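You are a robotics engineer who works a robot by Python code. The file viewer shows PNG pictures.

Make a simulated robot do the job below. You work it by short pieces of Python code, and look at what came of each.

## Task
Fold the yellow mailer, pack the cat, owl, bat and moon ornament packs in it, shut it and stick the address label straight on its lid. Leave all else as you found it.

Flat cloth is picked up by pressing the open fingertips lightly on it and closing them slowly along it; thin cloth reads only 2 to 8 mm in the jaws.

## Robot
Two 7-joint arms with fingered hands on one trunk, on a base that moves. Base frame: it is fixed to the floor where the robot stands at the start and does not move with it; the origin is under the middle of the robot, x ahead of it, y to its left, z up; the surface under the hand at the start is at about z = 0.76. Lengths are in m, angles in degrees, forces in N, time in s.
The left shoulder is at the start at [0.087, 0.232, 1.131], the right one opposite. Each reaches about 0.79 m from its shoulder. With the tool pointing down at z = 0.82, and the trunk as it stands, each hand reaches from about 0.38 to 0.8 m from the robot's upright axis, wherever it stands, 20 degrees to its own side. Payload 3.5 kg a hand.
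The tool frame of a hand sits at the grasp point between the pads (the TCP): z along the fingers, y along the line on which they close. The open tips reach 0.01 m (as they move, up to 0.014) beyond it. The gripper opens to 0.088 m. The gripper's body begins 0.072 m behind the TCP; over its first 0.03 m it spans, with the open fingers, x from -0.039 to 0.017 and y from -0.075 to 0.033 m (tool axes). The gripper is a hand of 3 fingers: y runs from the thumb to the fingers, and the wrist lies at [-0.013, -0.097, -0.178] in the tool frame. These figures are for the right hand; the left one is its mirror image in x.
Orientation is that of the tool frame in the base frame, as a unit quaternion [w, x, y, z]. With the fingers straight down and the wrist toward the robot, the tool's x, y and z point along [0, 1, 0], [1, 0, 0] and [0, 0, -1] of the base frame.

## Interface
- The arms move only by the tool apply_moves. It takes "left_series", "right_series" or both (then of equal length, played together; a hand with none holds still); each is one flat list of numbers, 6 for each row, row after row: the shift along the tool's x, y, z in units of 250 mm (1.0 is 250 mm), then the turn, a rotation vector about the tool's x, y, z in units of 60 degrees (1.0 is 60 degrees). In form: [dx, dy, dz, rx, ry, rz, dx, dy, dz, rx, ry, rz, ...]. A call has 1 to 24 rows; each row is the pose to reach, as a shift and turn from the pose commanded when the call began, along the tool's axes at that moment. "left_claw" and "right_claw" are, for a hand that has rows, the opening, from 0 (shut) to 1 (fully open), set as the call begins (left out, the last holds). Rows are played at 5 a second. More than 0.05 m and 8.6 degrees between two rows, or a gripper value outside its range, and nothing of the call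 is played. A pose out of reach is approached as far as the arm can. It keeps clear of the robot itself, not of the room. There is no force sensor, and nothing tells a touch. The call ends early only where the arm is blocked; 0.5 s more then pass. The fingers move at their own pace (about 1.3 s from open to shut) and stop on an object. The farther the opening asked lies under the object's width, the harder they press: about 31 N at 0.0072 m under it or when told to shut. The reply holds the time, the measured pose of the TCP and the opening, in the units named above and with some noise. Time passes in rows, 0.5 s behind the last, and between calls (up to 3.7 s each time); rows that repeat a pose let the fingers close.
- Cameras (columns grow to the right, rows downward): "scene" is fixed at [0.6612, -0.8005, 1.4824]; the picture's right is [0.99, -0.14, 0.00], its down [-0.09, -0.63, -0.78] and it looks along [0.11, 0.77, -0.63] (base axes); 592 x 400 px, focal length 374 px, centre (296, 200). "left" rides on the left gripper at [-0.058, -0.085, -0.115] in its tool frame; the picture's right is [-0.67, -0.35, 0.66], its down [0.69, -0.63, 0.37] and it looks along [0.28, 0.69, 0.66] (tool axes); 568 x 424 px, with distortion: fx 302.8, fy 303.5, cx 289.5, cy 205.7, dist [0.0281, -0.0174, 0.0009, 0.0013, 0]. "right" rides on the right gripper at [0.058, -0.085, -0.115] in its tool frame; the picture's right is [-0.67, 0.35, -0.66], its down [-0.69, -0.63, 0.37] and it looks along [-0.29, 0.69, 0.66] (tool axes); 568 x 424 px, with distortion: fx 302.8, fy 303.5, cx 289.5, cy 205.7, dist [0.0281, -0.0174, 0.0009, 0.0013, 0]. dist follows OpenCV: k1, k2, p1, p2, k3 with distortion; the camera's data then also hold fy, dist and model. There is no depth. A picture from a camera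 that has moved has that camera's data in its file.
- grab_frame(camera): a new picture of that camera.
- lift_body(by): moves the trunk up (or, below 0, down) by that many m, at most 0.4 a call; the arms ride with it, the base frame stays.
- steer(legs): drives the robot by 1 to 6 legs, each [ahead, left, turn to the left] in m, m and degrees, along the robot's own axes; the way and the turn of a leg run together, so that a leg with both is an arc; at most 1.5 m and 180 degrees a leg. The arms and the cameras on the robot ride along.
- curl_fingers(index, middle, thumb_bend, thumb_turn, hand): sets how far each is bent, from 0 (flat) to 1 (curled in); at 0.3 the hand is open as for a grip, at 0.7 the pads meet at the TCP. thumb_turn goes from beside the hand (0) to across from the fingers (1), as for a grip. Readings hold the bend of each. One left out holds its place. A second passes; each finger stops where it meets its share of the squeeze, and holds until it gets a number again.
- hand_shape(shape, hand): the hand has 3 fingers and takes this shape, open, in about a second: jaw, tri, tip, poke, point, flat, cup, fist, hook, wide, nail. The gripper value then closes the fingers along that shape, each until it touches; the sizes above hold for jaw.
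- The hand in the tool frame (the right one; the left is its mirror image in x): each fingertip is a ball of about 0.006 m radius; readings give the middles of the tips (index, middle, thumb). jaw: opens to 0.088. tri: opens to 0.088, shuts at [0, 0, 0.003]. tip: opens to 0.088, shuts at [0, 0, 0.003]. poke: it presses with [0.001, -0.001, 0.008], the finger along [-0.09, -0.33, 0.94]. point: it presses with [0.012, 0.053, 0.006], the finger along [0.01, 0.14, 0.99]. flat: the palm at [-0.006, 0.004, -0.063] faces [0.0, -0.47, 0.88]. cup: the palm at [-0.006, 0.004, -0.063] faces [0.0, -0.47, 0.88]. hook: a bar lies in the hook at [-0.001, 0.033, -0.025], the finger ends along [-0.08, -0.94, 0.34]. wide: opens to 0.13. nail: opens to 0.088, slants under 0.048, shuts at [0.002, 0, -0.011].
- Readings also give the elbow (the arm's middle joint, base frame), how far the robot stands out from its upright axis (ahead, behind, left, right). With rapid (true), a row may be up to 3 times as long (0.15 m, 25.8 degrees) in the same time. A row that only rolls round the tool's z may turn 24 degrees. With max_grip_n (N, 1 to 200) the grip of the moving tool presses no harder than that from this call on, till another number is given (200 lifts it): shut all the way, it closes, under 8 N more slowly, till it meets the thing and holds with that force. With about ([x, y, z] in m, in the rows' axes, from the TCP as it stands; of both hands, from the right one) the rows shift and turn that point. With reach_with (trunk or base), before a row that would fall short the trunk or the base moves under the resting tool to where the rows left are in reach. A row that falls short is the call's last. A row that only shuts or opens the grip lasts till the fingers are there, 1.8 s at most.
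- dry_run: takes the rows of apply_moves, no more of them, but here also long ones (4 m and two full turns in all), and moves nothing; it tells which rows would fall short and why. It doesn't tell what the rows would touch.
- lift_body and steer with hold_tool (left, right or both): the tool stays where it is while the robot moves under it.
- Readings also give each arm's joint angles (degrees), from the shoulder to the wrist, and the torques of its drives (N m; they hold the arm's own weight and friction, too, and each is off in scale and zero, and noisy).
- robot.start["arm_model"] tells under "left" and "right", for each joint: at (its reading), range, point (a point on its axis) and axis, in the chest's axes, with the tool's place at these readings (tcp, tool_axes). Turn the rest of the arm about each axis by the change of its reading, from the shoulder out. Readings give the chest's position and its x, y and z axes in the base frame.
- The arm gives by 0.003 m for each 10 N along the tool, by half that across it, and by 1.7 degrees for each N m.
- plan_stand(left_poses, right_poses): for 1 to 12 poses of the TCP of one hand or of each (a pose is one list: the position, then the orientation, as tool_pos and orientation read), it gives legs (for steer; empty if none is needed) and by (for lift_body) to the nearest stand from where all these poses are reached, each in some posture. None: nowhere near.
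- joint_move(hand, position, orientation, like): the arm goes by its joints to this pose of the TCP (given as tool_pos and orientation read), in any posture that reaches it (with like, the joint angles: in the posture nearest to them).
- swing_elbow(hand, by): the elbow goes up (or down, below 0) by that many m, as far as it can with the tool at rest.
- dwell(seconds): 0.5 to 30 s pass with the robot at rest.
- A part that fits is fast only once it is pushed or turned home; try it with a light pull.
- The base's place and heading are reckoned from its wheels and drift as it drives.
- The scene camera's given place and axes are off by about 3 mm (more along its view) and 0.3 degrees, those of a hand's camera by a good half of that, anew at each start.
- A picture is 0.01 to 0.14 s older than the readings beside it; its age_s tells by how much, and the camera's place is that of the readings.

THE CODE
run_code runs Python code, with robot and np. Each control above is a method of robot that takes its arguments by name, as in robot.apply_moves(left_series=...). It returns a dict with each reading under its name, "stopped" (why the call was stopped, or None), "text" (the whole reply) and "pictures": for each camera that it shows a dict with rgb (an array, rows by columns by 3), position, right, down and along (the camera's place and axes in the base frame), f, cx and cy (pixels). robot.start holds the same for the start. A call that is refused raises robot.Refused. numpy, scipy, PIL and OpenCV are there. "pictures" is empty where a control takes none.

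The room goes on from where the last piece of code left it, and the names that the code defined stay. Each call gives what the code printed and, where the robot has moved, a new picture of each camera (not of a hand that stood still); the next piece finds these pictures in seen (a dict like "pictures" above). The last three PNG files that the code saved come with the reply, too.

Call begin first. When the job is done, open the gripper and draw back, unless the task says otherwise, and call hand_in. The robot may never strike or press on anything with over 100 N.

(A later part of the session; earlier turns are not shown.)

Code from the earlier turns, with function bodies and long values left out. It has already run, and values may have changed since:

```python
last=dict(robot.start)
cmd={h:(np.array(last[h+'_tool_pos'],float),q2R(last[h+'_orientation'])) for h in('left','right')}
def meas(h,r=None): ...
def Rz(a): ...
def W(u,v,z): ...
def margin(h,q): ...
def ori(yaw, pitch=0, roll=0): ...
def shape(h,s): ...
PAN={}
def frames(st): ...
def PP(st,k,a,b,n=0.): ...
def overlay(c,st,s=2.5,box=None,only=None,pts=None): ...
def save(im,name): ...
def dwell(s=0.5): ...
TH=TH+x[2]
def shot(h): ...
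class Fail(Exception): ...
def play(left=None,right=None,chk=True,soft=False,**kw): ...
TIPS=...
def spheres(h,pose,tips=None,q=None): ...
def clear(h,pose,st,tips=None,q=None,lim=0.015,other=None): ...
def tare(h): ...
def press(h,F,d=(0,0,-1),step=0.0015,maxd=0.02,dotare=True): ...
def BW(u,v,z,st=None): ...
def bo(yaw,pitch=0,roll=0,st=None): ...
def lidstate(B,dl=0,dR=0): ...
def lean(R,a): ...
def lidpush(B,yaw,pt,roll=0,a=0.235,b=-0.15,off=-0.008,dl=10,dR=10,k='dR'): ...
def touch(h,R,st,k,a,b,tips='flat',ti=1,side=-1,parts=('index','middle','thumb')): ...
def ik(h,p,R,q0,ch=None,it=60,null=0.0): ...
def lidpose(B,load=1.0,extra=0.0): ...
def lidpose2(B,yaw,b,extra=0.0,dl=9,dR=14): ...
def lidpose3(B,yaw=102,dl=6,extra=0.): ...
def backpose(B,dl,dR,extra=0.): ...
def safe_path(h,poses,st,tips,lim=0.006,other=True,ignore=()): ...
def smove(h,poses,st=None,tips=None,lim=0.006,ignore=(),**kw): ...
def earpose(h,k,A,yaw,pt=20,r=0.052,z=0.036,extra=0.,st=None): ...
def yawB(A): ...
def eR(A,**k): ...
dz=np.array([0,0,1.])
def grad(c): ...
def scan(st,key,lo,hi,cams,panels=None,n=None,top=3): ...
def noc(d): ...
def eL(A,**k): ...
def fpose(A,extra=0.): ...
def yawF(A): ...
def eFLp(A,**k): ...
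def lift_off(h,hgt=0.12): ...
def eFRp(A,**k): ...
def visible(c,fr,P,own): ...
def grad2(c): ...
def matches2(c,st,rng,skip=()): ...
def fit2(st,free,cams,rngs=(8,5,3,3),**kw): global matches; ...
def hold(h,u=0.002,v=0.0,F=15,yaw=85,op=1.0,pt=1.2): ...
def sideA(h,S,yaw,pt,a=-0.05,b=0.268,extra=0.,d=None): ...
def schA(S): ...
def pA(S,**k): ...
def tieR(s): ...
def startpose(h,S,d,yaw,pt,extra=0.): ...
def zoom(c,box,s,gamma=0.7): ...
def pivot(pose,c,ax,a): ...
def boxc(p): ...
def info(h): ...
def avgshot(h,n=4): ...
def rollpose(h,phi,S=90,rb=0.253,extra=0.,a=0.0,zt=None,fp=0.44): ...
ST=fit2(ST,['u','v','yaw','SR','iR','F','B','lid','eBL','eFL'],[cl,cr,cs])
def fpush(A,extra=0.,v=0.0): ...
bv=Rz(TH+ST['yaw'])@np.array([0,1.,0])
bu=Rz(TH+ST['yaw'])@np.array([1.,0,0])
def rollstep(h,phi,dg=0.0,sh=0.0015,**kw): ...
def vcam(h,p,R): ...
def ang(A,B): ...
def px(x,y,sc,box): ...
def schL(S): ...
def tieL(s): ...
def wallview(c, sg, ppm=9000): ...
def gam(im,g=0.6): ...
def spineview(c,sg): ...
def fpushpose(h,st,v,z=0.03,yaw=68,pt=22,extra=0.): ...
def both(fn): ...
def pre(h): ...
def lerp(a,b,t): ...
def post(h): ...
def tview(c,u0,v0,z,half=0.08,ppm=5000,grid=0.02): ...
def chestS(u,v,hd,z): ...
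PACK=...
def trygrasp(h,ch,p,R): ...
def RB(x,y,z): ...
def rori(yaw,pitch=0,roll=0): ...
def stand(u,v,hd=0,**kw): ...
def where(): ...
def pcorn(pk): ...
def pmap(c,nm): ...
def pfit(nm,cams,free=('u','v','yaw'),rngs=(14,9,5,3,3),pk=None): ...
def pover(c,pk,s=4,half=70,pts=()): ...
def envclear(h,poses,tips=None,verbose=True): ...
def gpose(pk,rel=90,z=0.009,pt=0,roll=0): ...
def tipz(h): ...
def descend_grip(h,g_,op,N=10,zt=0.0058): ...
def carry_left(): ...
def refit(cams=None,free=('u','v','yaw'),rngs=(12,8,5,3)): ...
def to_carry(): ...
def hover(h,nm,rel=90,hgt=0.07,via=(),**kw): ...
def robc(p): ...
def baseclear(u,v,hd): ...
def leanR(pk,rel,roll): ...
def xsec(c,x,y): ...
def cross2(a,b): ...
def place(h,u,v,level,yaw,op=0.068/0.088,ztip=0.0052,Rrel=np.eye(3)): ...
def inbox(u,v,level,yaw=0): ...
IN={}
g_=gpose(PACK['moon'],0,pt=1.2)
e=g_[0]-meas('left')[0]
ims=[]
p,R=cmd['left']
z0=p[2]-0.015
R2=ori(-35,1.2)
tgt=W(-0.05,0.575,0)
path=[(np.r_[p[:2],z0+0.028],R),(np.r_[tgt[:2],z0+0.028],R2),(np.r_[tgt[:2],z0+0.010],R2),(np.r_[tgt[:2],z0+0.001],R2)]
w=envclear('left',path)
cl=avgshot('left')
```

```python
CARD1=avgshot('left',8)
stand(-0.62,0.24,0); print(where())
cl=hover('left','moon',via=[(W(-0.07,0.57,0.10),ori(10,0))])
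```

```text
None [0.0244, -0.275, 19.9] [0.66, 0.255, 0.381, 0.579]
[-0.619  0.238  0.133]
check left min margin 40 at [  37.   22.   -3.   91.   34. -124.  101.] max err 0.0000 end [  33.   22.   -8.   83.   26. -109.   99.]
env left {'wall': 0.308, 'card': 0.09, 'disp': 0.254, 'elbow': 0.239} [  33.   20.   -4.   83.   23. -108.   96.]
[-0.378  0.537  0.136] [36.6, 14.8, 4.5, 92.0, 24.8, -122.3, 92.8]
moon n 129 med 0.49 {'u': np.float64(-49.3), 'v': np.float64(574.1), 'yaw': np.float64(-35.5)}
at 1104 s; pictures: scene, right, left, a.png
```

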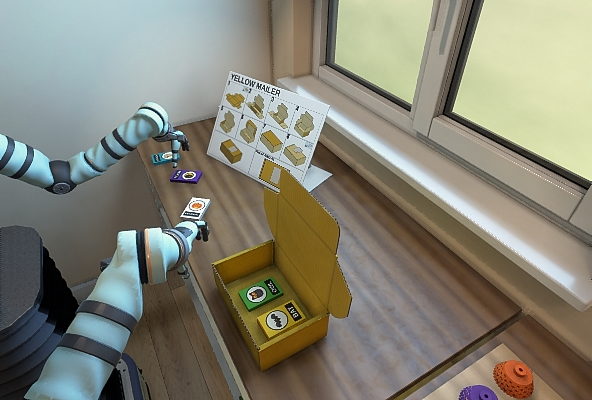

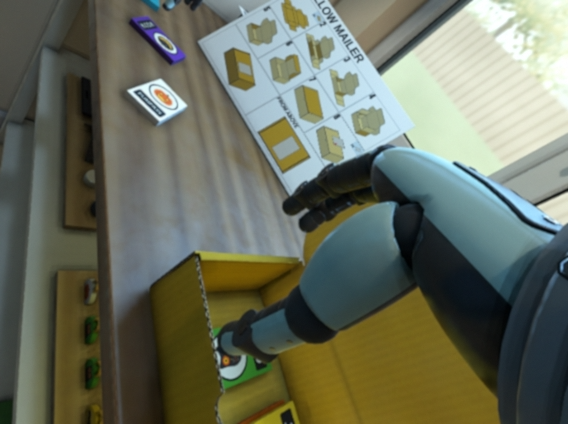

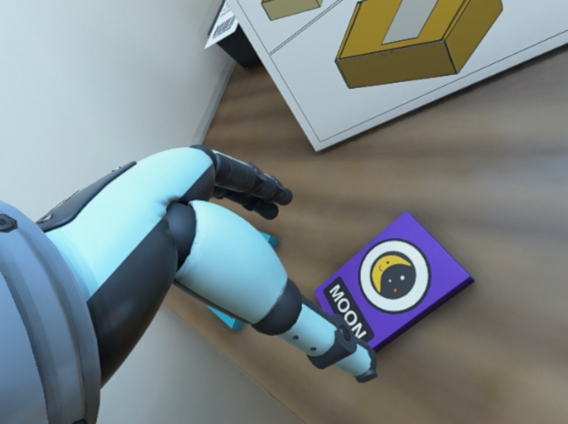

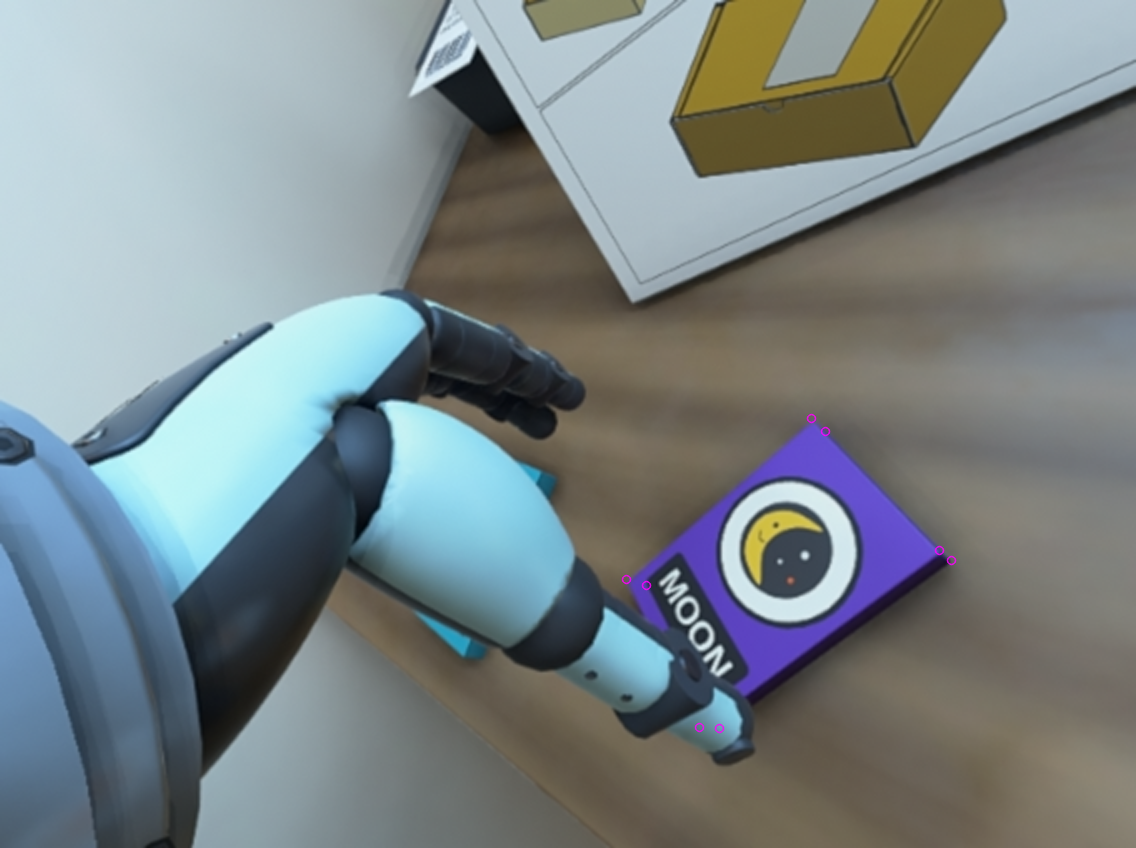

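```python
descend_grip('left',gpose(PACK['moon']),0.078/0.088,zt=0.0052); zt_=tipz('left')[:,2].mean()
p,R=cmd['left']; play(left=[(p+0.025*dz,R)],step=0.006,quiet=True); dwell(1.0); print(last['left_finger_gap'])
if not 0.046<last['left_finger_gap']<0.058: raise Fail('grip')
carry_left(); stand(-0.565,-0.04,0); print(where(),last['left_finger_gap'])
cams=refit(); save(np.hstack([overlay(k,ST,1.5) for k in cams]),'a.png')
(u_,v_),yw=IN['owl']
place('left',u_+0.002,v_+0.003,1,-90,ztip=zt_-0.001)
```

```text
tips [[-0.0188, 0.6075, 0.0069], [-0.0296, 0.6154, 0.0069], [-0.0752, 0.5367, 0.0078]]
gap 0.0505 [[-0.026, 0.596, 0.0065], [-0.037, 0.6044, 0.0059], [-0.0679, 0.5477, 0.0074]]
0.0505
check left min margin 29 at [  32.   22.    5.  115.   62. -126.   57.] max err 0.0000 end [  41.   32.  -15.  107.   77. -106.   38.]
env left {'wall': 0.316, 'card': 0.113, 'disp': 0.261, 'elbow': 0.293} [  40.   23.   -8.  107.   75. -115.   36.]
0.0491 [0.586, 0.255, 0.369, 0.579] [39.0, 18.5, -4.9, 107.8, 73.5, -118.6, 34.3]
None [0.1707, -0.5261, 19.9] [0.586, 0.263, 0.368, 0.58]
[-0.566 -0.048  0.133] 0.0491
fit n=590 med 0.85 u=-26.0(0.1) v=-14.9(0.1) yaw=2.5(0.1)
tips [[-0.0017, 0.012, 0.0197], [0.0132, 0.012, 0.0194], [0.0031, 0.0746, 0.0206]] 0.0501
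at 1132 s; pictures: scene, right, left, a.png
```

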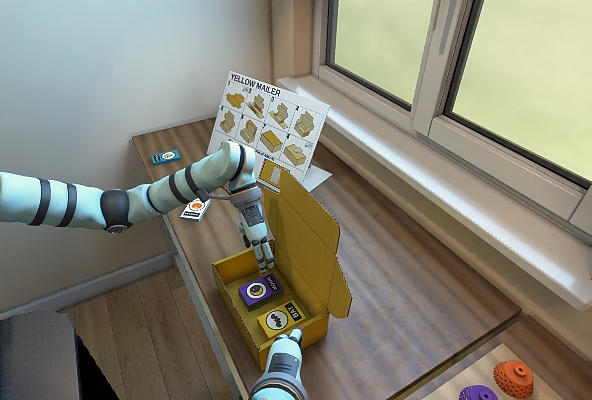

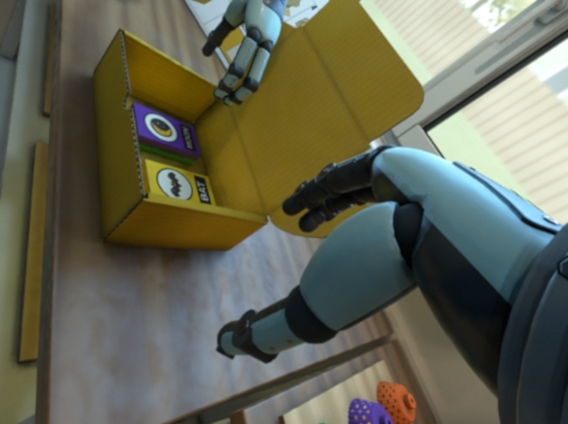

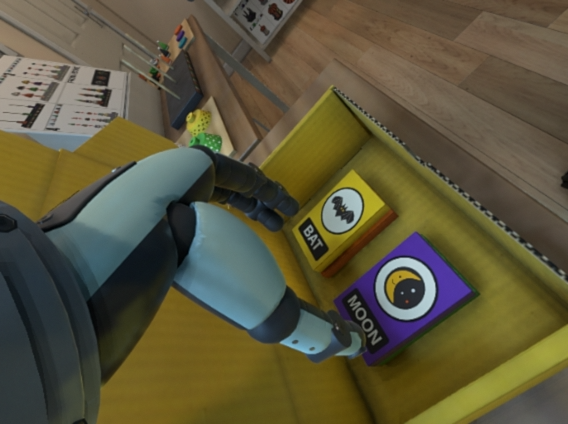

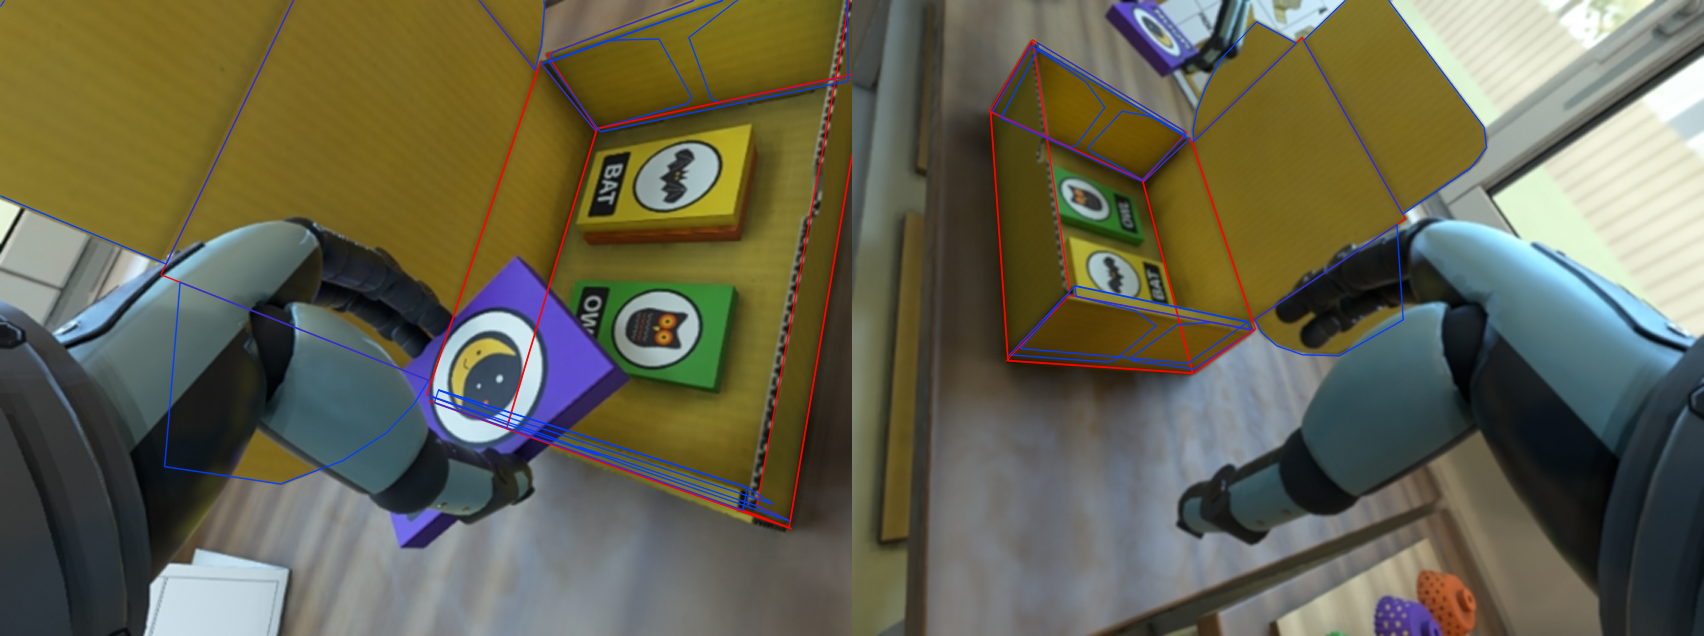

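```python
for k in('B','lid','tuck','dL','dR'): print(k,PAN[k]['hp'],PAN[k]['ax'],np.round(PAN[k]['poly'][:,:2],4).tolist())
def edgepts(st,k,n=40):
    P=PAN[k]['poly']; P=np.vstack([P,P[:1]]); Q=np.vstack([np.linspace(P[i],P[i+1],n) for i in range(len(P)-1)]); R,t=frames(st)[k]; return np.array([boxc(x) for x in Q@R.T+t])
for al in(70,80,85):
    row=[]
    for ld in(5,10,20,30,40,50,60,70):
        E=edgepts(dict(ST,B=86,lid=ld,dL=al),'dL'); m=E[:,2]<0.079
        i=np.where(m)[0][np.argmax(E[m,1])] if m.any() else None
        if i is not None:
            t_=E[min(i+3,len(E)-1)]-E[max(i-3,0)]; t_/=np.linalg.norm(t_); row.append('%d: v=%.1f u=%.0f slope %.0f'%(ld,E[i,1]*1000,E[i,0]*1000,np.degrees(np.arctan2(abs(t_[1]),abs(t_[2])))))
    print(al,row)
```

```text
B [0.076 0.    0.   ] [ 0. -1.  0.] [[0.076, -0.1166], [0.076, 0.1166], [0.1527, 0.1166], [0.1527, -0.1166]]
lid [0.1527 0.     0.    ] [ 0. -1.  0.] [[0.1527, -0.1085], [0.1527, 0.1085], [0.3, 0.1085], [0.3, -0.1085]]
tuck [0.3 0.  0. ] [ 0. -1.  0.] [[0.3, -0.104], [0.3, 0.104], [0.352, 0.104], [0.366, 0.098], [0.3718, 0.084], [0.3718, -0.084], [0.366, -0.098], [0.352, -0.104]]
dL [0.     0.1085 0.    ] [1. 0. 0.] [[0.155, 0.1085], [0.159, 0.124], [0.17, 0.143], [0.19, 0.162], [0.218, 0.178], [0.269, 0.178], [0.293, 0.1085]]
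dR [ 0.     -0.1085  0.    ] [-1.  0.  0.] [[0.155, -0.1085], [0.159, -0.124], [0.17, -0.143], [0.19, -0.162], [0.218, -0.178], [0.269, -0.178], [0.293, -0.1085]]
70 ['5: v=110.1 u=77 slope 55', '10: v=111.1 u=74 slope 65', '20: v=115.3 u=61 slope 49', '30: v=121.6 u=40 slope 33', '40: v=127.9 u=13 slope 22', '50: v=132.3 u=-11 slope 10', '60: v=132.3 u=-30 slope 0', '70: v=132.3 u=-12 slope 0']
80 ['5: v=109.3 u=77 slope 36', '10: v=109.8 u=74 slope 48', '20: v=112.1 u=59 slope 31', '30: v=115.4 u=36 slope 19', '40: v=118.6 u=8 slope 12', '50: v=120.6 u=-19 slope 0', '60: v=120.6 u=-36 slope 0', '70: v=120.6 u=-12 slope 0']
85 ['5: v=108.9 u=77 slope 20', '10: v=109.2 u=73 slope 30', '20: v=110.4 u=58 slope 17', '30: v=112.0 u=35 slope 10', '40: v=113.6 u=7 slope 6', '50: v=114.6 u=-19 slope 0', '60: v=114.6 u=-36 slope 0', '70: v=114.6 u=-6 slope 7']
at 1132 s; pictures: none, as the robot has not moved
```

```python
def wingpose(h,al,psi,pt=22,fwd=0.,out=0.,past=0.017,a=0.243,st=None):
    sg=1 if h=='left' else -1; k='dL' if h=='left' else 'dR'; s=dict(st or ST); s[k]=al
    R=bo(-sg*psi,pt,st=s); fh=Rz(TH+s['yaw']-sg*psi)@np.array([1.,0,0]); nin=np.cross(dz,fh)*(-sg); tl=np.array(TIPS['flat'][0])*[-sg,1,1]
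    if al<90-psi: c=PP(s,k,a,sg*0.178)+fh*past-nin*(0.008+out)
    else: c=PP(s,k,a,sg*(0.178-past),-0.0075-out)
    return (c-R@tl-Rz(TH+s['yaw'])@np.array([fwd,0,0]),R),s
def wsch(al): return dict(psi=np.interp(al,[15,45,90,125],[42,25,25,38]),fwd=np.interp(al,[12,20,50],[0.0,0.012,0.0]))
def holdpose(h,yaw=85,u=-0.015,v=-0.003): return (BW(u,v,0.025+0.008),bo((1 if h=='right' else -1)*yaw,1.2))
for sd in[(-0.60,-0.04,2,1.148),(-0.64,-0.04,2,1.148)]:
  ch_=chestS(*sd); print(sd)
  for h,o in(('right','left'),):
    hp=holdpose(o); qh,e=ik(o,*hp,np.array([45,35,-30,100,100,-80,0.]),ch_,it=60,null=0.1); print('hold',qh.round(0),'%.4f'%e,round(margin(o,qh)),clear(o,hp,ST,'jaw',None,0.02)); OS=spheres(o,hp,'jaw')
    q=np.array([30,35,-10,110,80,-80,20.])
    for al in(10,20,35,50,65,80,95,110,122):
        po,s_=wingpose(h,al,**wsch(al)); q,e=ik(h,*po,q,ch_,it=40,null=0.1)
        print(al,boxc(po[0]).round(3),clear(h,po,s_,'flat',None,0.015,OS),{k:v for k,v in clear(o,hp,s_,'jaw',None,0.02).items() if k.endswith('dR')},q.round(0),'%.4f'%e,round(margin(h,q)))
```

```text
(-0.6, -0.04, 2, 1.148)
hold [ 59.  17. -36.  59.  95. -81. -30.] 0.0000 40 {}
10 [ 0.052 -0.222  0.12 ] {'index-dR': 0} {} [ 39.  32.  -5.  82.  84. -68. -16.] 0.0000 55
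20 [ 0.026 -0.218  0.121] {'index-dR': -6, 'middle-dR': 10} {} [ 34.  33.  -6.  91.  79. -67.  -7.] 0.0000 53
35 [ 0.01  -0.205  0.122] {'index-dR': -3, 'middle-dR': 15} {} [ 30.  32.  -8. 101.  64. -66.   9.] 0.0000 43
50 [-0.002 -0.189  0.123] {'index-dR': 1} {} [ 28.  29. -10. 107.  53. -69.  21.] 0.0000 37
65 [-0.012 -0.173  0.123] {'index-dR': 0} {} [ 28.  29. -12. 109.  51. -70.  24.] 0.0000 35
80 [-0.017 -0.161  0.123] {'index-dR': 1, 'middle-dR': 15} {} [ 28.  29. -14. 111.  49. -70.  27.] 0.0000 33
95 [-0.019 -0.149  0.123] {'index-dR': 1, 'middle-dR': 10} {} [ 29.  29. -16. 110.  49. -69.  27.] 0.0000 34
110 [-0.014 -0.14   0.123] {'index-dR': 1, 'middle-dR': 2} {} [ 31.  32. -18. 107.  55. -65.  22.] 0.0000 37
122 [-0.007 -0.134  0.123] {'middle-dR': -4, 'index-dR': 0} {} [ 34.  34. -20. 104.  61. -62.  16.] 0.0000 40
(-0.64, -0.04, 2, 1.148)
hold [ 68.  10. -30.  38.  95. -81. -43.] 0.0000 33 {}
10 [ 0.052 -0.222  0.12 ] {'index-dR': 0} {} [ 47.  30.  -5.  68.  86. -68. -23.] 0.0000 53
20 [ 0.026 -0.218  0.121] {'index-dR': -6, 'middle-dR': 10} {} [ 41.  31.  -6.  79.  80. -66. -14.] 0.0000 54
35 [ 0.01  -0.205  0.122] {'index-dR': -3, 'middle-dR': 15} {} [ 36.  30.  -8.  90.  65. -64.   4.] 0.0000 53
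50 [-0.002 -0.189  0.123] {'index-dR': 1} {} [ 34.  28. -10.  97.  54. -66.  16.] 0.0000 47
65 [-0.012 -0.173  0.123] {'index-dR': 0} {} [ 34.  28. -12.  99.  52. -66.  20.] 0.0000 45
80 [-0.017 -0.161  0.123] {'index-dR': 1, 'middle-dR': 15} {} [ 34.  27. -14. 101.  50. -67.  23.] 0.0000 43
95 [-0.019 -0.149  0.123] {'index-dR': 1, 'middle-dR': 10} {} [ 35.  28. -16. 101.  51. -66.  22.] 0.0000 43
110 [-0.014 -0.14   0.123] {'index-dR': 1, 'middle-dR': 2} {} [ 37.  30. -18.  97.  58. -62.  16.] 0.0000 47
122 [-0.007 -0.134  0.123] {'middle-dR': -4, 'index-dR': 0} {} [ 40.  32. -20.  93.  64. -60.  10.] 0.0000 51
at 1132 s; pictures: none, as the robot has not moved
```

```python
def wsch(al): return dict(psi=np.interp(al,[15,45,90,125],[42,25,22,20]),fwd=np.interp(al,[12,20,50],[0.0,0.012,0.0]))
stand(-0.595,-0.03,2); shape('right','flat'); dwell(1.5); print(last['right_fingertips'])
cams=refit(); cams=refit(cams,('u','v','yaw','lid','dL','dR','tuck'),(4,3,3))
def holdstack(h,F=14):
    hp=holdpose(h); smove(h,[(hp[0]+0.09*dz,hp[1]),(hp[0]+0.008*dz,hp[1])],tips='jaw',quiet=True,lim=0.006,step=0.02,**{h[0]+'c':0.92}); dwell(0.5); press(h,F,step=0.0015); info(h)
holdstack('left')
a0=ST['dR']; po,_=wingpose('right',a0,42,out=0.012); fh=po[1][:,1].copy(); fh[2]=0; fh/=np.linalg.norm(fh)
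smove('right',[(po[0]-0.06*fh-0.02*bv,po[1]),po],tips='flat',quiet=True,lim=0.005,step=0.02); dwell(0.5); info('right')
cs=avgshot('scene'); save(zoom(cs,(250,200,430,380),5),'a.png')
```

```text
None [0.1371, -0.5174, 21.6] [0.6, 0.26, 0.353, 0.579]
right flat [0.01, 0.04, 0.72, 0.22] [[0.0101, 0.0786, -0.0191], [-0.0097, 0.0846, -0.0123], [0.0416, 0.0439, -0.0371]] 0.0
[[0.0112, 0.0805, -0.0187], [-0.009, 0.0892, -0.0161], [0.0338, 0.0472, -0.0404]]
fit n=726 med 0.97 u=-25.5(0.1) v=-13.2(0.1) yaw=2.4(0.1)
fit n=698 med 1.02 u=-26.0(0.1) v=-13.2(0.1) yaw=2.4(0.1) lid=1.2(0.3) dL=-0.9(1.6) dR=10.6(0.6) tuck=-0.9(2.5)
press left moved 19.5 mm F [ 1.2  2.9 16. ] cmd [-0.0408 -0.0168  0.0215] meas [-0.0408 -0.0163  0.0316] [[-0.0049, 0.046, 0.0035], [0.009, 0.0469, 0.0027], [-0.0003, -0.0471, 0.0008]]
tips [[-16.0, -49.0, 29.0], [-2.0, -49.0, 30.0], [-19.0, 44.0, 30.0]] bend [0.32, 0.33, 0.38, 0.98] F [ 1.3  2.8 16. ] err [ 0.1  0.4 10.1]
tips [[100.0, -175.0, 173.0], [119.0, -183.0, 171.0], [55.0, -184.0, 178.0]] bend [0.0, 0.0, 0.7, 0.0] F [ 5.6  7.7 -3.4] err [-1.5  2.9  2.5]
at 1150 s; pictures: scene, right, left, a.png
```

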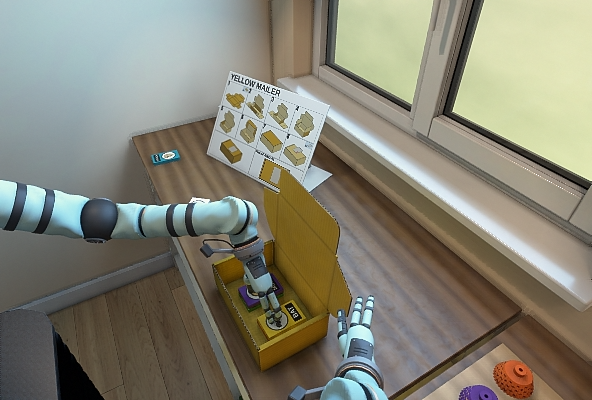

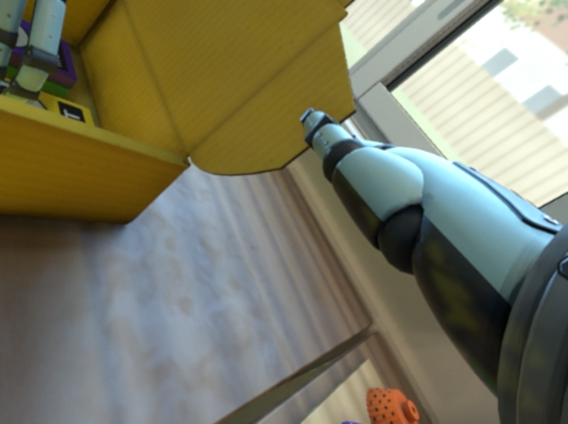

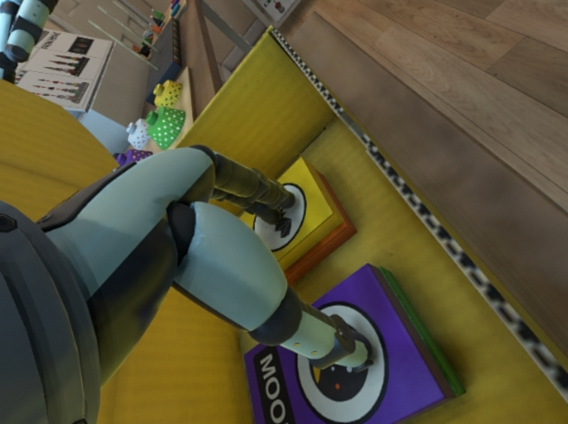

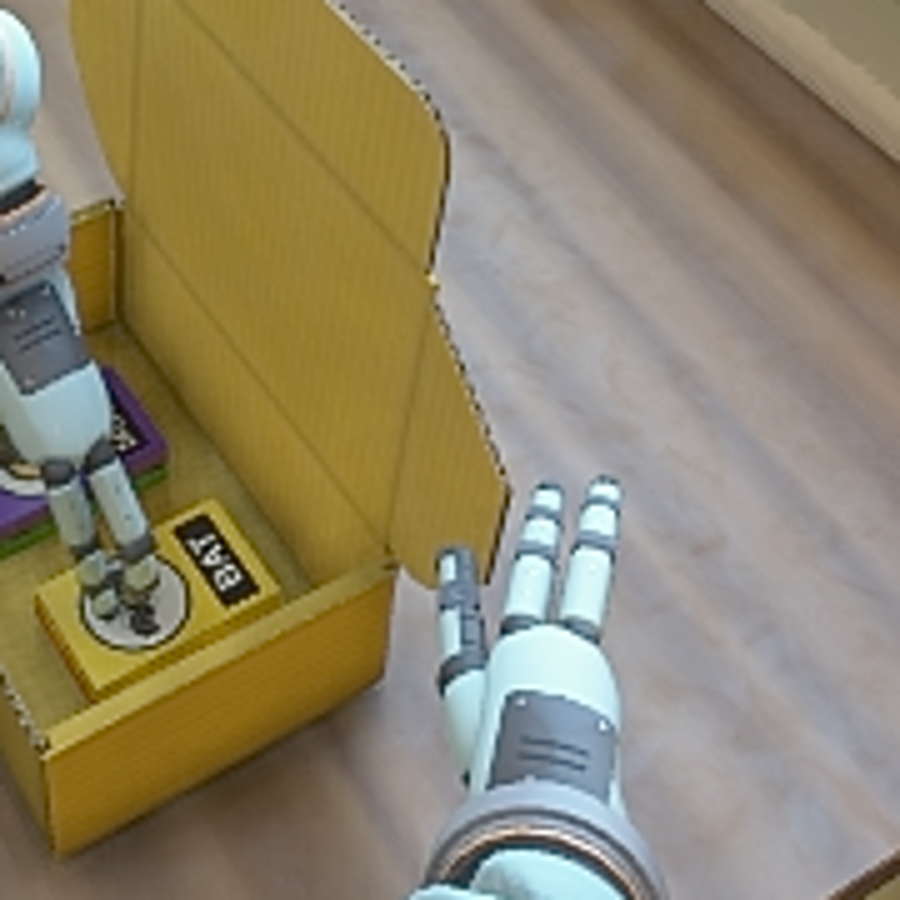

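```python
tare('right')
play(right=[wingpose('right',al,**wsch(al))[0] for al in(a0,15,20,28,36,45,55,65)],step=0.004,dang=2,quiet=True); dwell(0.5); info('right')
cs=avgshot('scene'); cr=avgshot('right')
s=fit2(dict(ST,dR=65),['lid','dR'],[cr],rngs=(14,9,5,3))
save(np.hstack([overlay(cs,s,4,(230,170,410,330)),overlay(cr,s,640/424)[:640]]),'a.png')
```

```text
tips [[42.0, -136.0, 173.0], [58.0, -150.0, 173.0], [-3.0, -130.0, 180.0]] bend [0.01, 0.0, 0.7, 0.0] F [ 2.5 -4.   1.8] err [-2.4  0.5  1.5]
fit n=185 med 1.21 lid=6.3(0.4) dR=63.3(0.4)
at 1157 s; pictures: scene, right, a.png
```

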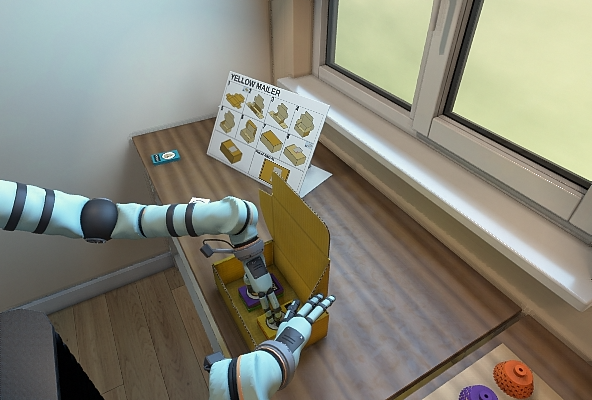

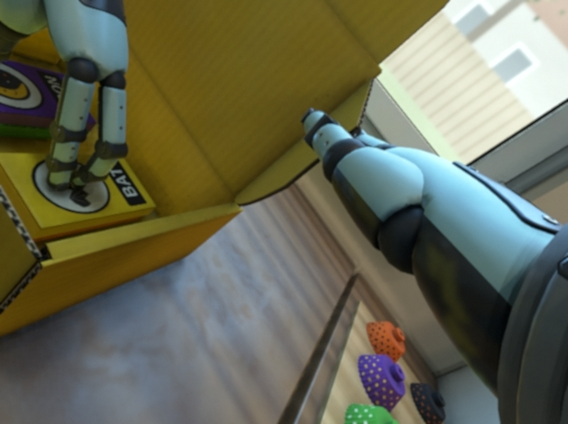

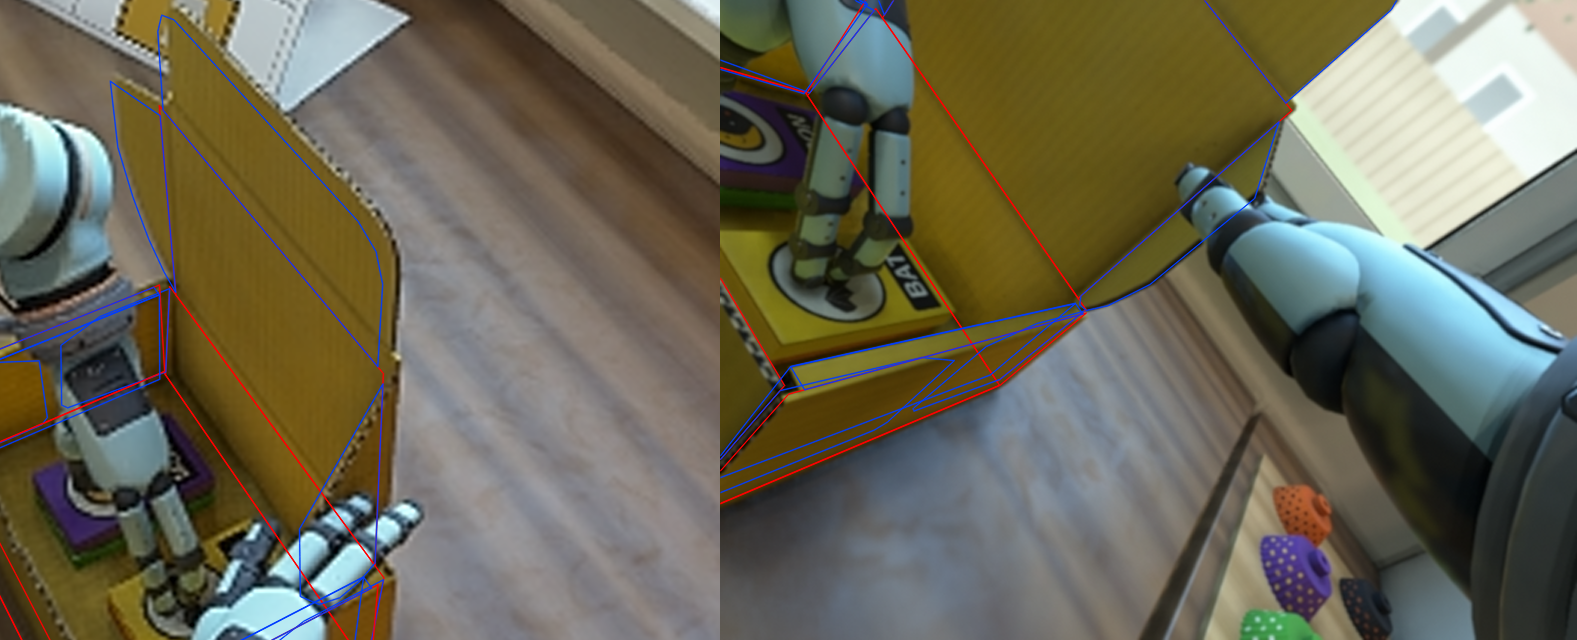

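```python
def wing_push(h,a_from,a_to,fwd=0.006):
    k='dL' if h=='left' else 'dR'
    def po(al,out=0.): w=wsch(al); w['fwd']=fwd; return wingpose(h,al,out=out,**w)[0]
    play(**{h:[po(al) for al in np.linspace(a_from,a_to,7)]},step=0.005,dang=2,quiet=True); dwell(0.5)
    c1=avgshot(h,3); s1=fit2(dict(ST,lid=5,**{k:a_to}),['lid',k],[c1],rngs=(14,9,5,3))
    play(**{h:[po(al) for al in np.linspace(a_to,68,6)]+[po(68,0.012)]},step=0.006,dang=2,quiet=True); dwell(1.0)
    c2=avgshot(h,3); s2=fit2(dict(ST,lid=3,**{k:a_to-32}),['lid',k],[c2],rngs=(14,9,5,3))
    save(np.hstack([overlay(c1,s1,1.5),overlay(c2,s2,1.5)]),'a.png'); return s2
s=wing_push('right',65,114)
```

```text
fit n=218 med 1.68 lid=2.4(0.6) dR=116.8(0.5)
fit n=209 med 1.35 lid=1.1(0.5) dR=82.0(0.3)
at 1166 s; pictures: scene, right, a.png
```

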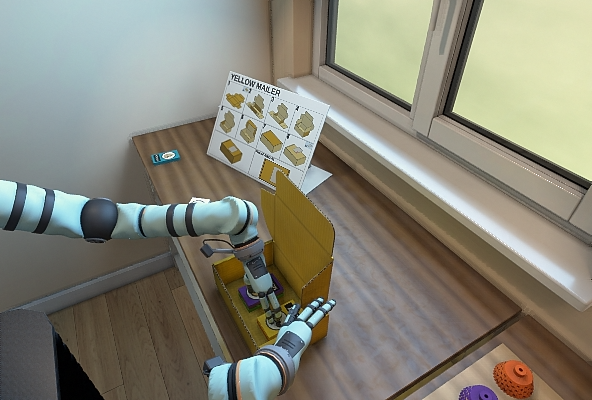

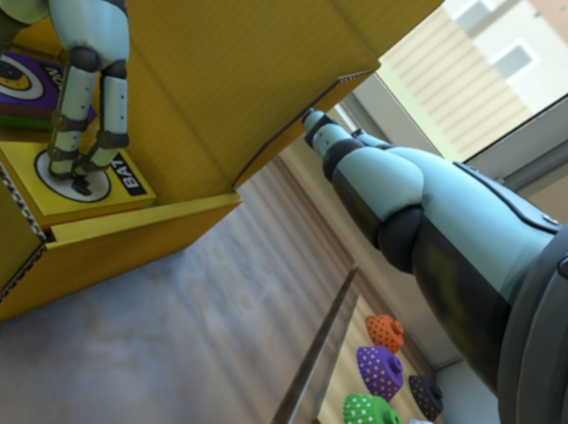

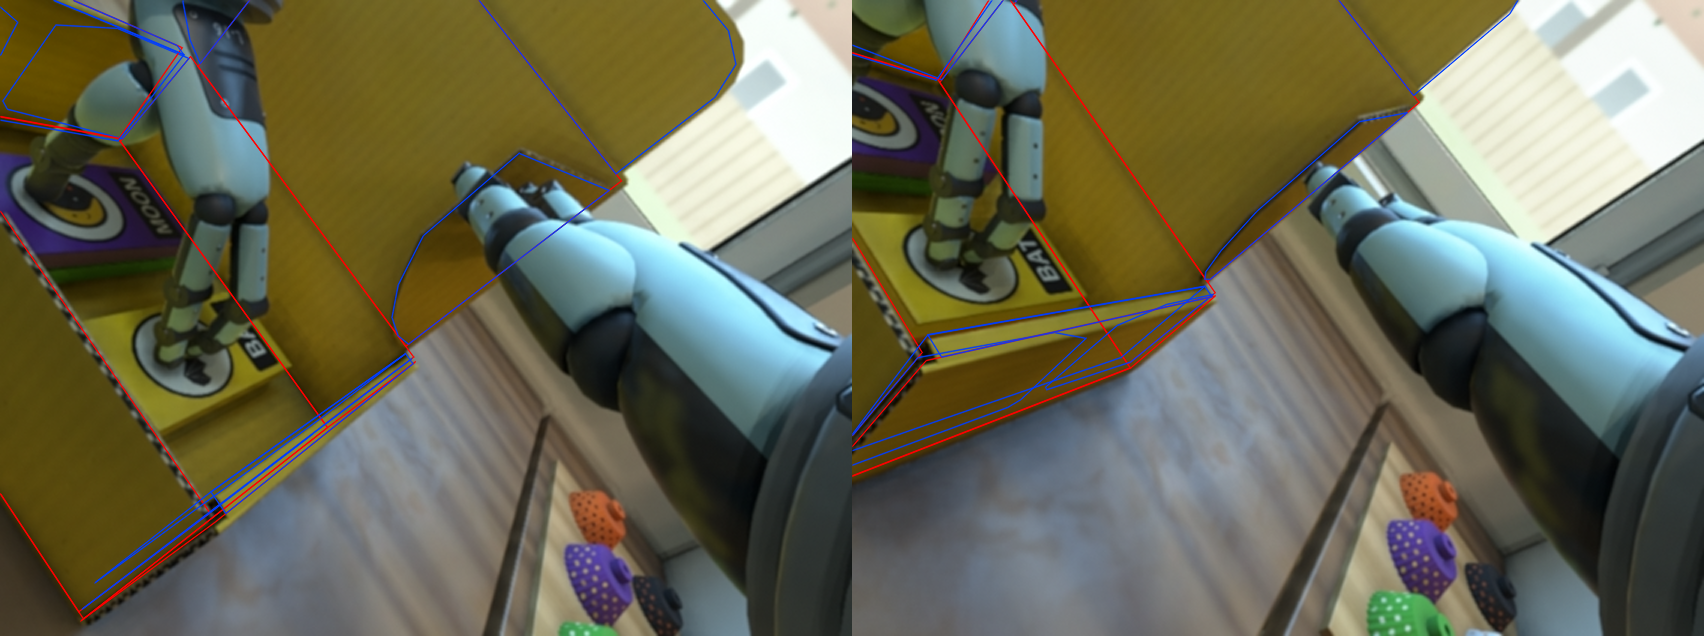

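```python
ST.update(dR=s['dR'],lid=s['lid'])
p,R=cmd['right']; smove('right',[(p-0.07*bu-0.03*bv,R)],tips='flat',quiet=True); shape('right','jaw')
lift_off('left',0.14)
smove('left',[(BW(-0.07,0.20,0.135),bo(-42,22))],tips='jaw',quiet=True,step=0.02); shape('left','flat'); dwell(1.5); print(last['left_fingertips'],last['right_fingertips'])
cams=refit(); cams=refit(cams,('u','v','yaw','lid','dL','dR','tuck'),(4,3,3)); save(np.hstack([overlay(k,ST,1.5) for k in cams]),'a.png')
def holdpose(h,yaw=55,u=-0.003,v=-0.003): return (BW(u,v,0.025+0.008),bo((1 if h=='right' else -1)*yaw,1.2))
h,o='left','right'; hp=holdpose(o); qh,e=ik(o,*hp,np.array(last['right_joint angles'],float),it=60,null=0.1); print('hold',qh.round(0),'%.4f'%e,round(margin(o,qh)),clear(o,hp,ST,'jaw',qh,0.025)); OS=spheres(o,hp,'jaw',qh)
q=np.array(last['left_joint angles'],float)
for al in(0,20,50,80,100,117):
    po,s_=wingpose(h,al,**wsch(al)); q,e=ik(h,*po,q,it=40,null=0.1)
    print(al,clear(h,po,s_,'flat',q,0.025,OS),{k:v for k,v in clear(o,hp,s_,'jaw',qh,0.03).items() if k.endswith('dL')},q.round(0),'%.4f'%e,round(margin(h,q)))
```

```text
right jaw [0.3, 0.29, 0.34, 0.9] [[0.0049, 0.0514, 0.0008], [-0.0088, 0.0514, 0.0035], [0.0077, -0.0432, 0.0037]] 0.0812
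left flat [0.0, 0.03, 0.33, 0.15] [[-0.0098, 0.0804, -0.0191], [0.0081, 0.086, -0.0126], [-0.041, 0.0431, -0.0368]] 0.0
[[-0.0092, 0.0793, -0.0182], [0.0092, 0.0887, -0.017], [-0.0339, 0.0473, -0.0388]] [[0.005, 0.0488, 0.0021], [-0.0091, 0.0499, 0.0034], [-0.0002, -0.0501, 0.0009]]
fit n=633 med 0.91 u=-27.4(0.1) v=-14.3(0.1) yaw=1.5(0.1)
fit n=657 med 0.85 u=-27.0(0.1) v=-14.3(0.1) yaw=1.8(0.1) lid=3.3(0.2) dL=8.7(2.7) dR=80.9(0.3) tuck=2.9(1.3)
hold [ 58.  24. -48.  74.  73. -64.   9.] 0.0000 47 {'thumb-base': 25}
0 {'index-dL': 1, 'middle-dL': 18, 'thumb-dL': 18} {} [ 39.  31.  -3.  80.  84. -70. -17.] 0.0000 54
20 {'index-dL': -6, 'middle-dL': 11} {} [ 32.  32.  -4.  93.  79. -69.  -7.] 0.0000 51
50 {'index-dL': 1, 'middle-dL': 18, 'thumb-dL': 18} {} [ 26.  27.  -8. 109.  53. -70.  20.] 0.0000 35
80 {'index-dL': 0, 'middle-dL': 16, 'thumb-dL': 18} {} [ 25.  24. -12. 113.  45. -74.  28.] 0.0000 31
100 {'index-dL': 0, 'middle-dL': 10, 'thumb-dL': 20} {} [ 26.  23. -15. 114.  40. -75.  33.] 0.0000 30
117 {'index-dL': 1, 'middle-dL': 4, 'thumb-dL': 24} {} [ 27.  22. -18. 114.  37. -76.  37.] 0.0000 30
at 1178 s; pictures: scene, right, left, a.png
```

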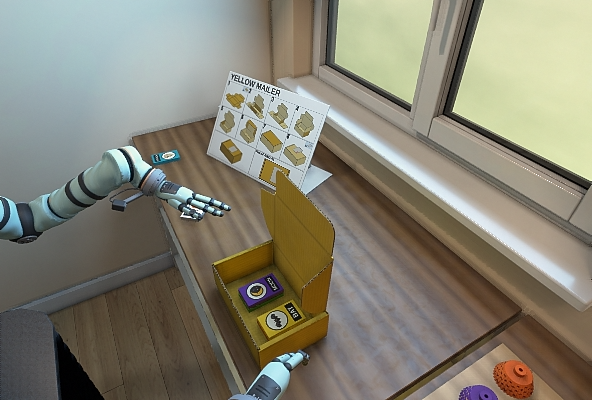

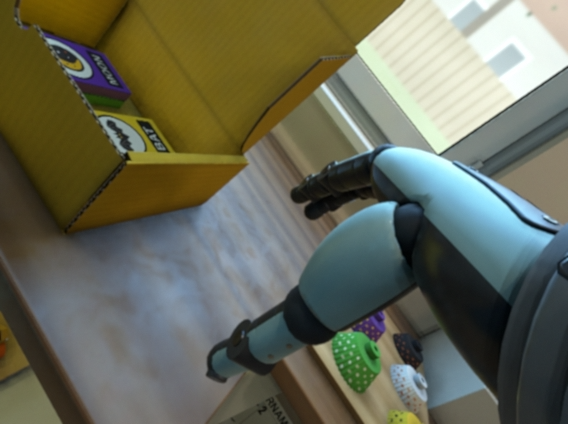

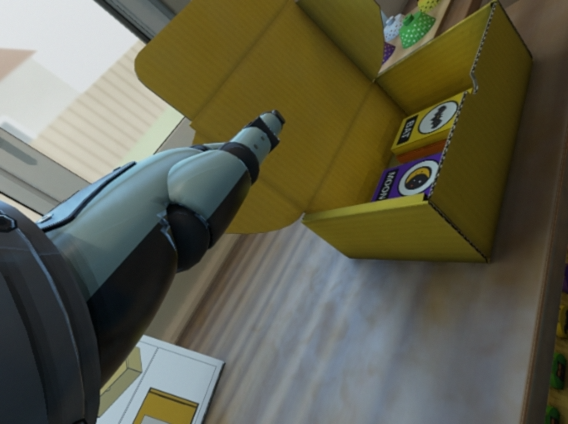

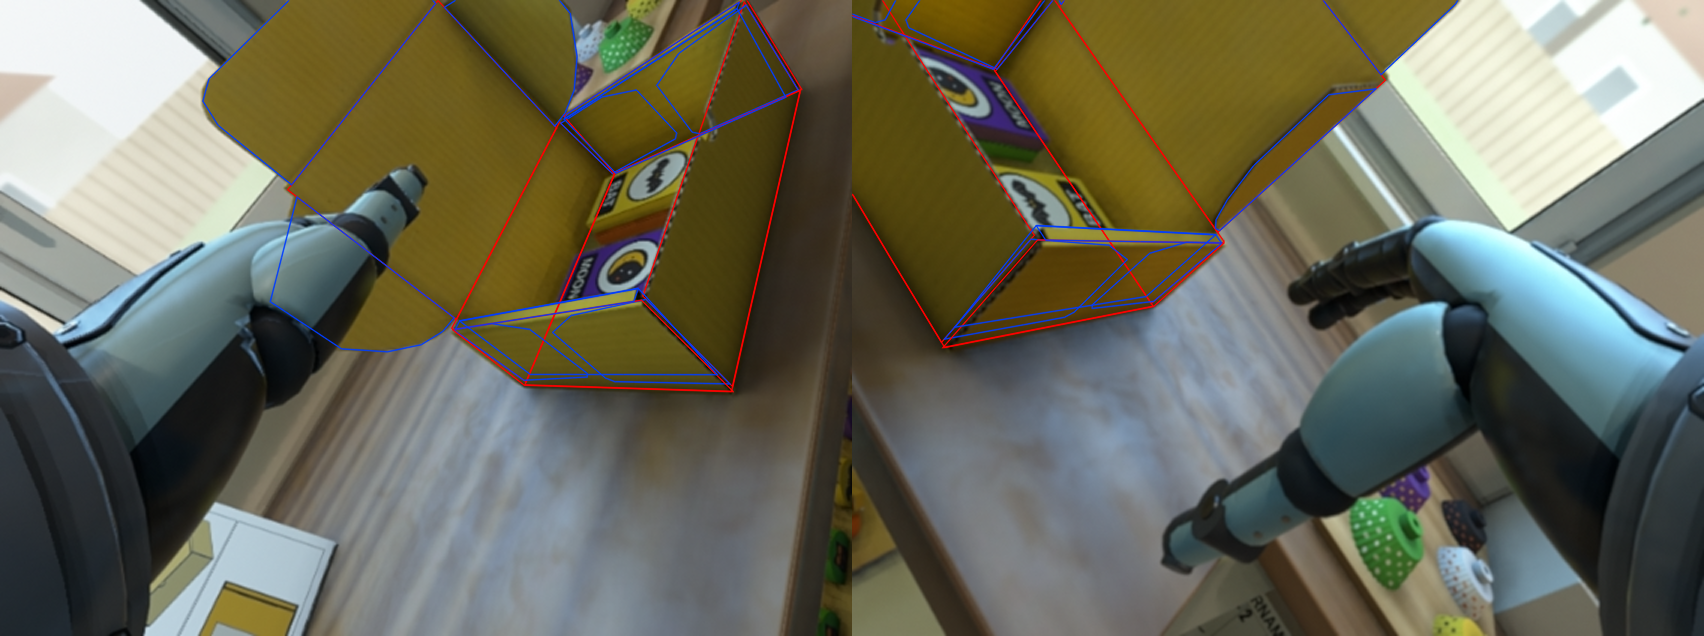

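```python
import inspect
ST['dL']=0
print(ST)
```

```text
{'F': 89.83966474111226, 'B': 85.34015264248991, 'lid': 3.314245051238611, 'tuck': 2.944845641937557, 'eFL': 90, 'eBL': 90, 'SL': 90, 'pL': 90, 'iL': 90, 'dL': 0, 'eFR': 90, 'eBR': 90, 'SR': 90, 'pR': 90, 'iR': 90, 'dR': 80.94201542664761, 'u': -0.026999719316491536, 'v': -0.014290901004103773, 'yaw': 1.7754184746023975, 'z': -0.001, 'pitch': 0, 'roll': 0}
at 1178 s; pictures: none, as the robot has not moved
```

```python
print(PAN)
print(TIPS)
cs=avgshot('scene',3); cl=avgshot('left',2); cr=avgshot('right',2)
save(overlay(cs,ST,2),'a.png'); save(np.hstack([overlay(cl,ST,1.5),overlay(cr,ST,1.5)]),'b.png')
```

```text
{'base': {'par': None, 'poly': array([[-0.076 , -0.1194,  0.    ],
       [-0.076 ,  0.1194,  0.    ],
       [ 0.076 ,  0.1194,  0.    ],
       [ 0.076 , -0.1194,  0.    ]]), 'hp': None, 'ax': None}, 'F': {'par': 'base', 'poly': array([[-0.076 , -0.1166,  0.    ],
       [-0.076 ,  0.1166,  0.    ],
       [-0.1535,  0.1166,  0.    ],
       [-0.1535, -0.1166,  0.    ]]), 'hp': array([-0.076,  0.   ,  0.   ]), 'ax': array([0., 1., 0.])}, 'B': {'par': 'base', 'poly': array([[ 0.076 , -0.1166,  0.    ],
       [ 0.076 ,  0.1166,  0.    ],
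       [ 0.1527,  0.1166,  0.    ],
       [ 0.1527, -0.1166,  0.    ]]), 'hp': array([0.076, 0.   , 0.   ]), 'ax': array([ 0., -1.,  0.])}, 'lid': {'par': 'B', 'poly': array([[ 0.1527, -0.1085,  0.    ],
       [ 0.1527,  0.1085,  0.    ],
       [ 0.3   ,  0.1085,  0.    ],
       [ 0.3   , -0.1085,  0.    ]]), 'hp': array([0.1527, 0.    , 0.    ]), 'ax': array([ 0., -1.,  0.])}, 'tuck': {'par': 'lid', 'poly': array([[ 0.3   , -0.104 ,  0.    ],
       [ 0.3   ,  0.104 ,  0.    ],
       [ 0.352 ,  0.104 ,  0.    ],
       [ 0.366 ,  0.098 ,  0.    ],
       [ 0.3718,  0.084 ,  0.    ],
       [ 0.3718, -0.084 ,  0.    ],
       [ 0.366 , -0.098 ,  0.    ],
       [ 0.352 , -0.104 ,  0.    ]]), 'hp': array([0.3, 0. , 0. ]), 'ax': array([ 0., -1.,  0.])}, 'eFL': {'par': 'F', 'poly': array([[-0.0786,  0.1166,  0.    ],
       [-0.0786,  0.184 ,  0.    ],
       [-0.083 ,  0.188 ,  0.    ],
       [-0.1345,  0.188 ,  0.    ],
       [-0.1473,  0.163 ,  0.    ],
       [-0.151 ,  0.1166,  0.    ]]), 'hp': array([0.    , 0.1166, 0.    ]), 'ax': array([1., 0., 0.])}, 'eBL': {'par': 'B', 'poly': array([[0.0786, 0.1166, 0.    ],
       [0.0786, 0.184 , 0.    ],
       [0.083 , 0.188 , 0.    ],
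       [0.1345, 0.188 , 0.    ],
       [0.1473, 0.163 , 0.    ],
       [0.151 , 0.1166, 0.    ]]), 'hp': array([0.    , 0.1166, 0.    ]), 'ax': array([1., 0., 0.])}, 'SL': {'par': 'base', 'poly': array([[-0.0768,  0.1194,  0.    ],
       [-0.0768,  0.1975,  0.    ],
       [ 0.0768,  0.1975,  0.    ],
       [ 0.0768,  0.1194,  0.    ]]), 'hp': array([0.    , 0.1194, 0.    ]), 'ax': array([1., 0., 0.])}, 'pL': {'par': 'SL', 'poly': array([[-0.073 ,  0.1975,  0.    ],
       [-0.073 ,  0.2048,  0.    ],
       [ 0.073 ,  0.2048,  0.    ],
       [ 0.073 ,  0.1975,  0.    ]]), 'hp': array([0.    , 0.1975, 0.    ]), 'ax': array([1., 0., 0.])}, 'iL': {'par': 'pL', 'poly': array([[-0.073 ,  0.2048,  0.    ],
       [-0.0698,  0.279 ,  0.    ],
       [ 0.0698,  0.279 ,  0.    ],
       [ 0.073 ,  0.2048,  0.    ]]), 'hp': array([0.    , 0.2048, 0.    ]), 'ax': array([1., 0., 0.])}, 'dL': {'par': 'lid', 'poly': array([[0.155 , 0.1085, 0.    ],
       [0.159 , 0.124 , 0.    ],
       [0.17  , 0.143 , 0.    ],
       [0.19  , 0.162 , 0.    ],
       [0.218 , 0.178 , 0.    ],
       [0.269 , 0.178 , 0.    ],
       [0.293 , 0.1085, 0.    ]]), 'hp': array([0.    , 0.1085, 0.    ]), 'ax': array([1., 0., 0.])}, 'eFR': {'par': 'F', 'poly': array([[-0.0786, -0.1166,  0.    ],
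       [-0.0786, -0.184 ,  0.    ],
       [-0.083 , -0.188 ,  0.    ],
       [-0.1345, -0.188 ,  0.    ],
       [-0.1473, -0.163 ,  0.    ],
       [-0.151 , -0.1166,  0.    ]]), 'hp': array([ 0.    , -0.1166,  0.    ]), 'ax': array([-1.,  0.,  0.])}, 'eBR': {'par': 'B', 'poly': array([[ 0.0786, -0.1166,  0.    ],
       [ 0.0786, -0.184 ,  0.    ],
       [ 0.083 , -0.188 ,  0.    ],
       [ 0.1345, -0.188 ,  0.    ],
       [ 0.1473, -0.163 ,  0.    ],
       [ 0.151 , -0.1166,  0.    ]]), 'hp': array([ 0.    , -0.1166,  0.    ]), 'ax': array([-1.,  0.,  0.])}, 'SR': {'par': 'base', 'poly': array([[-0.0768, -0.1194,  0.    ],
       [-0.0768, -0.1975,  0.    ],
       [ 0.0768, -0.1975,  0.    ],
       [ 0.0768, -0.1194,  0.    ]]), 'hp': array([ 0.    , -0.1194,  0.    ]), 'ax': array([-1.,  0.,  0.])}, 'pR': {'par': 'SR', 'poly': array([[-0.073 , -0.1975,  0.    ],
       [-0.073 , -0.2048,  0.    ],
       [ 0.073 , -0.2048,  0.    ],
       [ 0.073 , -0.1975,  0.    ]]), 'hp': array([ 0.    , -0.1975,  0.    ]), 'ax': array([-1.,  0.,  0.])}, 'iR': {'par': 'pR', 'poly': array([[-0.073 , -0.2048,  0.    ],
       [-0.0698, -0.279 ,  0.    ],
       [ 0.0698, -0.279 ,  0.    ],
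       [ 0.073 , -0.2048,  0.    ]]), 'hp': array([ 0.    , -0.2048,  0.    ]), 'ax': array([-1.,  0.,  0.])}, 'dR': {'par': 'lid', 'poly': array([[ 0.155 , -0.1085,  0.    ],
       [ 0.159 , -0.124 ,  0.    ],
       [ 0.17  , -0.143 ,  0.    ],
       [ 0.19  , -0.162 ,  0.    ],
       [ 0.218 , -0.178 ,  0.    ],
       [ 0.269 , -0.178 ,  0.    ],
       [ 0.293 , -0.1085,  0.    ]]), 'hp': array([ 0.    , -0.1085,  0.    ]), 'ax': array([-1.,  0.,  0.])}}
{'jaw': [[0.005, 0.049, 0.002], [-0.009, 0.05, 0.003], [0, -0.05, 0.001]], 'shut': [[0.005, 0.003, 0.003], [-0.009, 0.003, 0.003], [0, -0.005, 0.002]], 'flat': [[0.009, 0.078, -0.018], [-0.009, 0.09, -0.017], [0.033, 0.048, -0.04]], 'poke': [[0.002, 0.002, 0.003], [-0.008, -0.003, -0.038], [0.006, -0.002, -0.035]], 'point': [[0.0119, 0.052, 0.0], [-0.0081, -0.0052, -0.0478], [0.0153, 0.0254, -0.023]]}
at 1181 s; pictures: a.png, b.png
```

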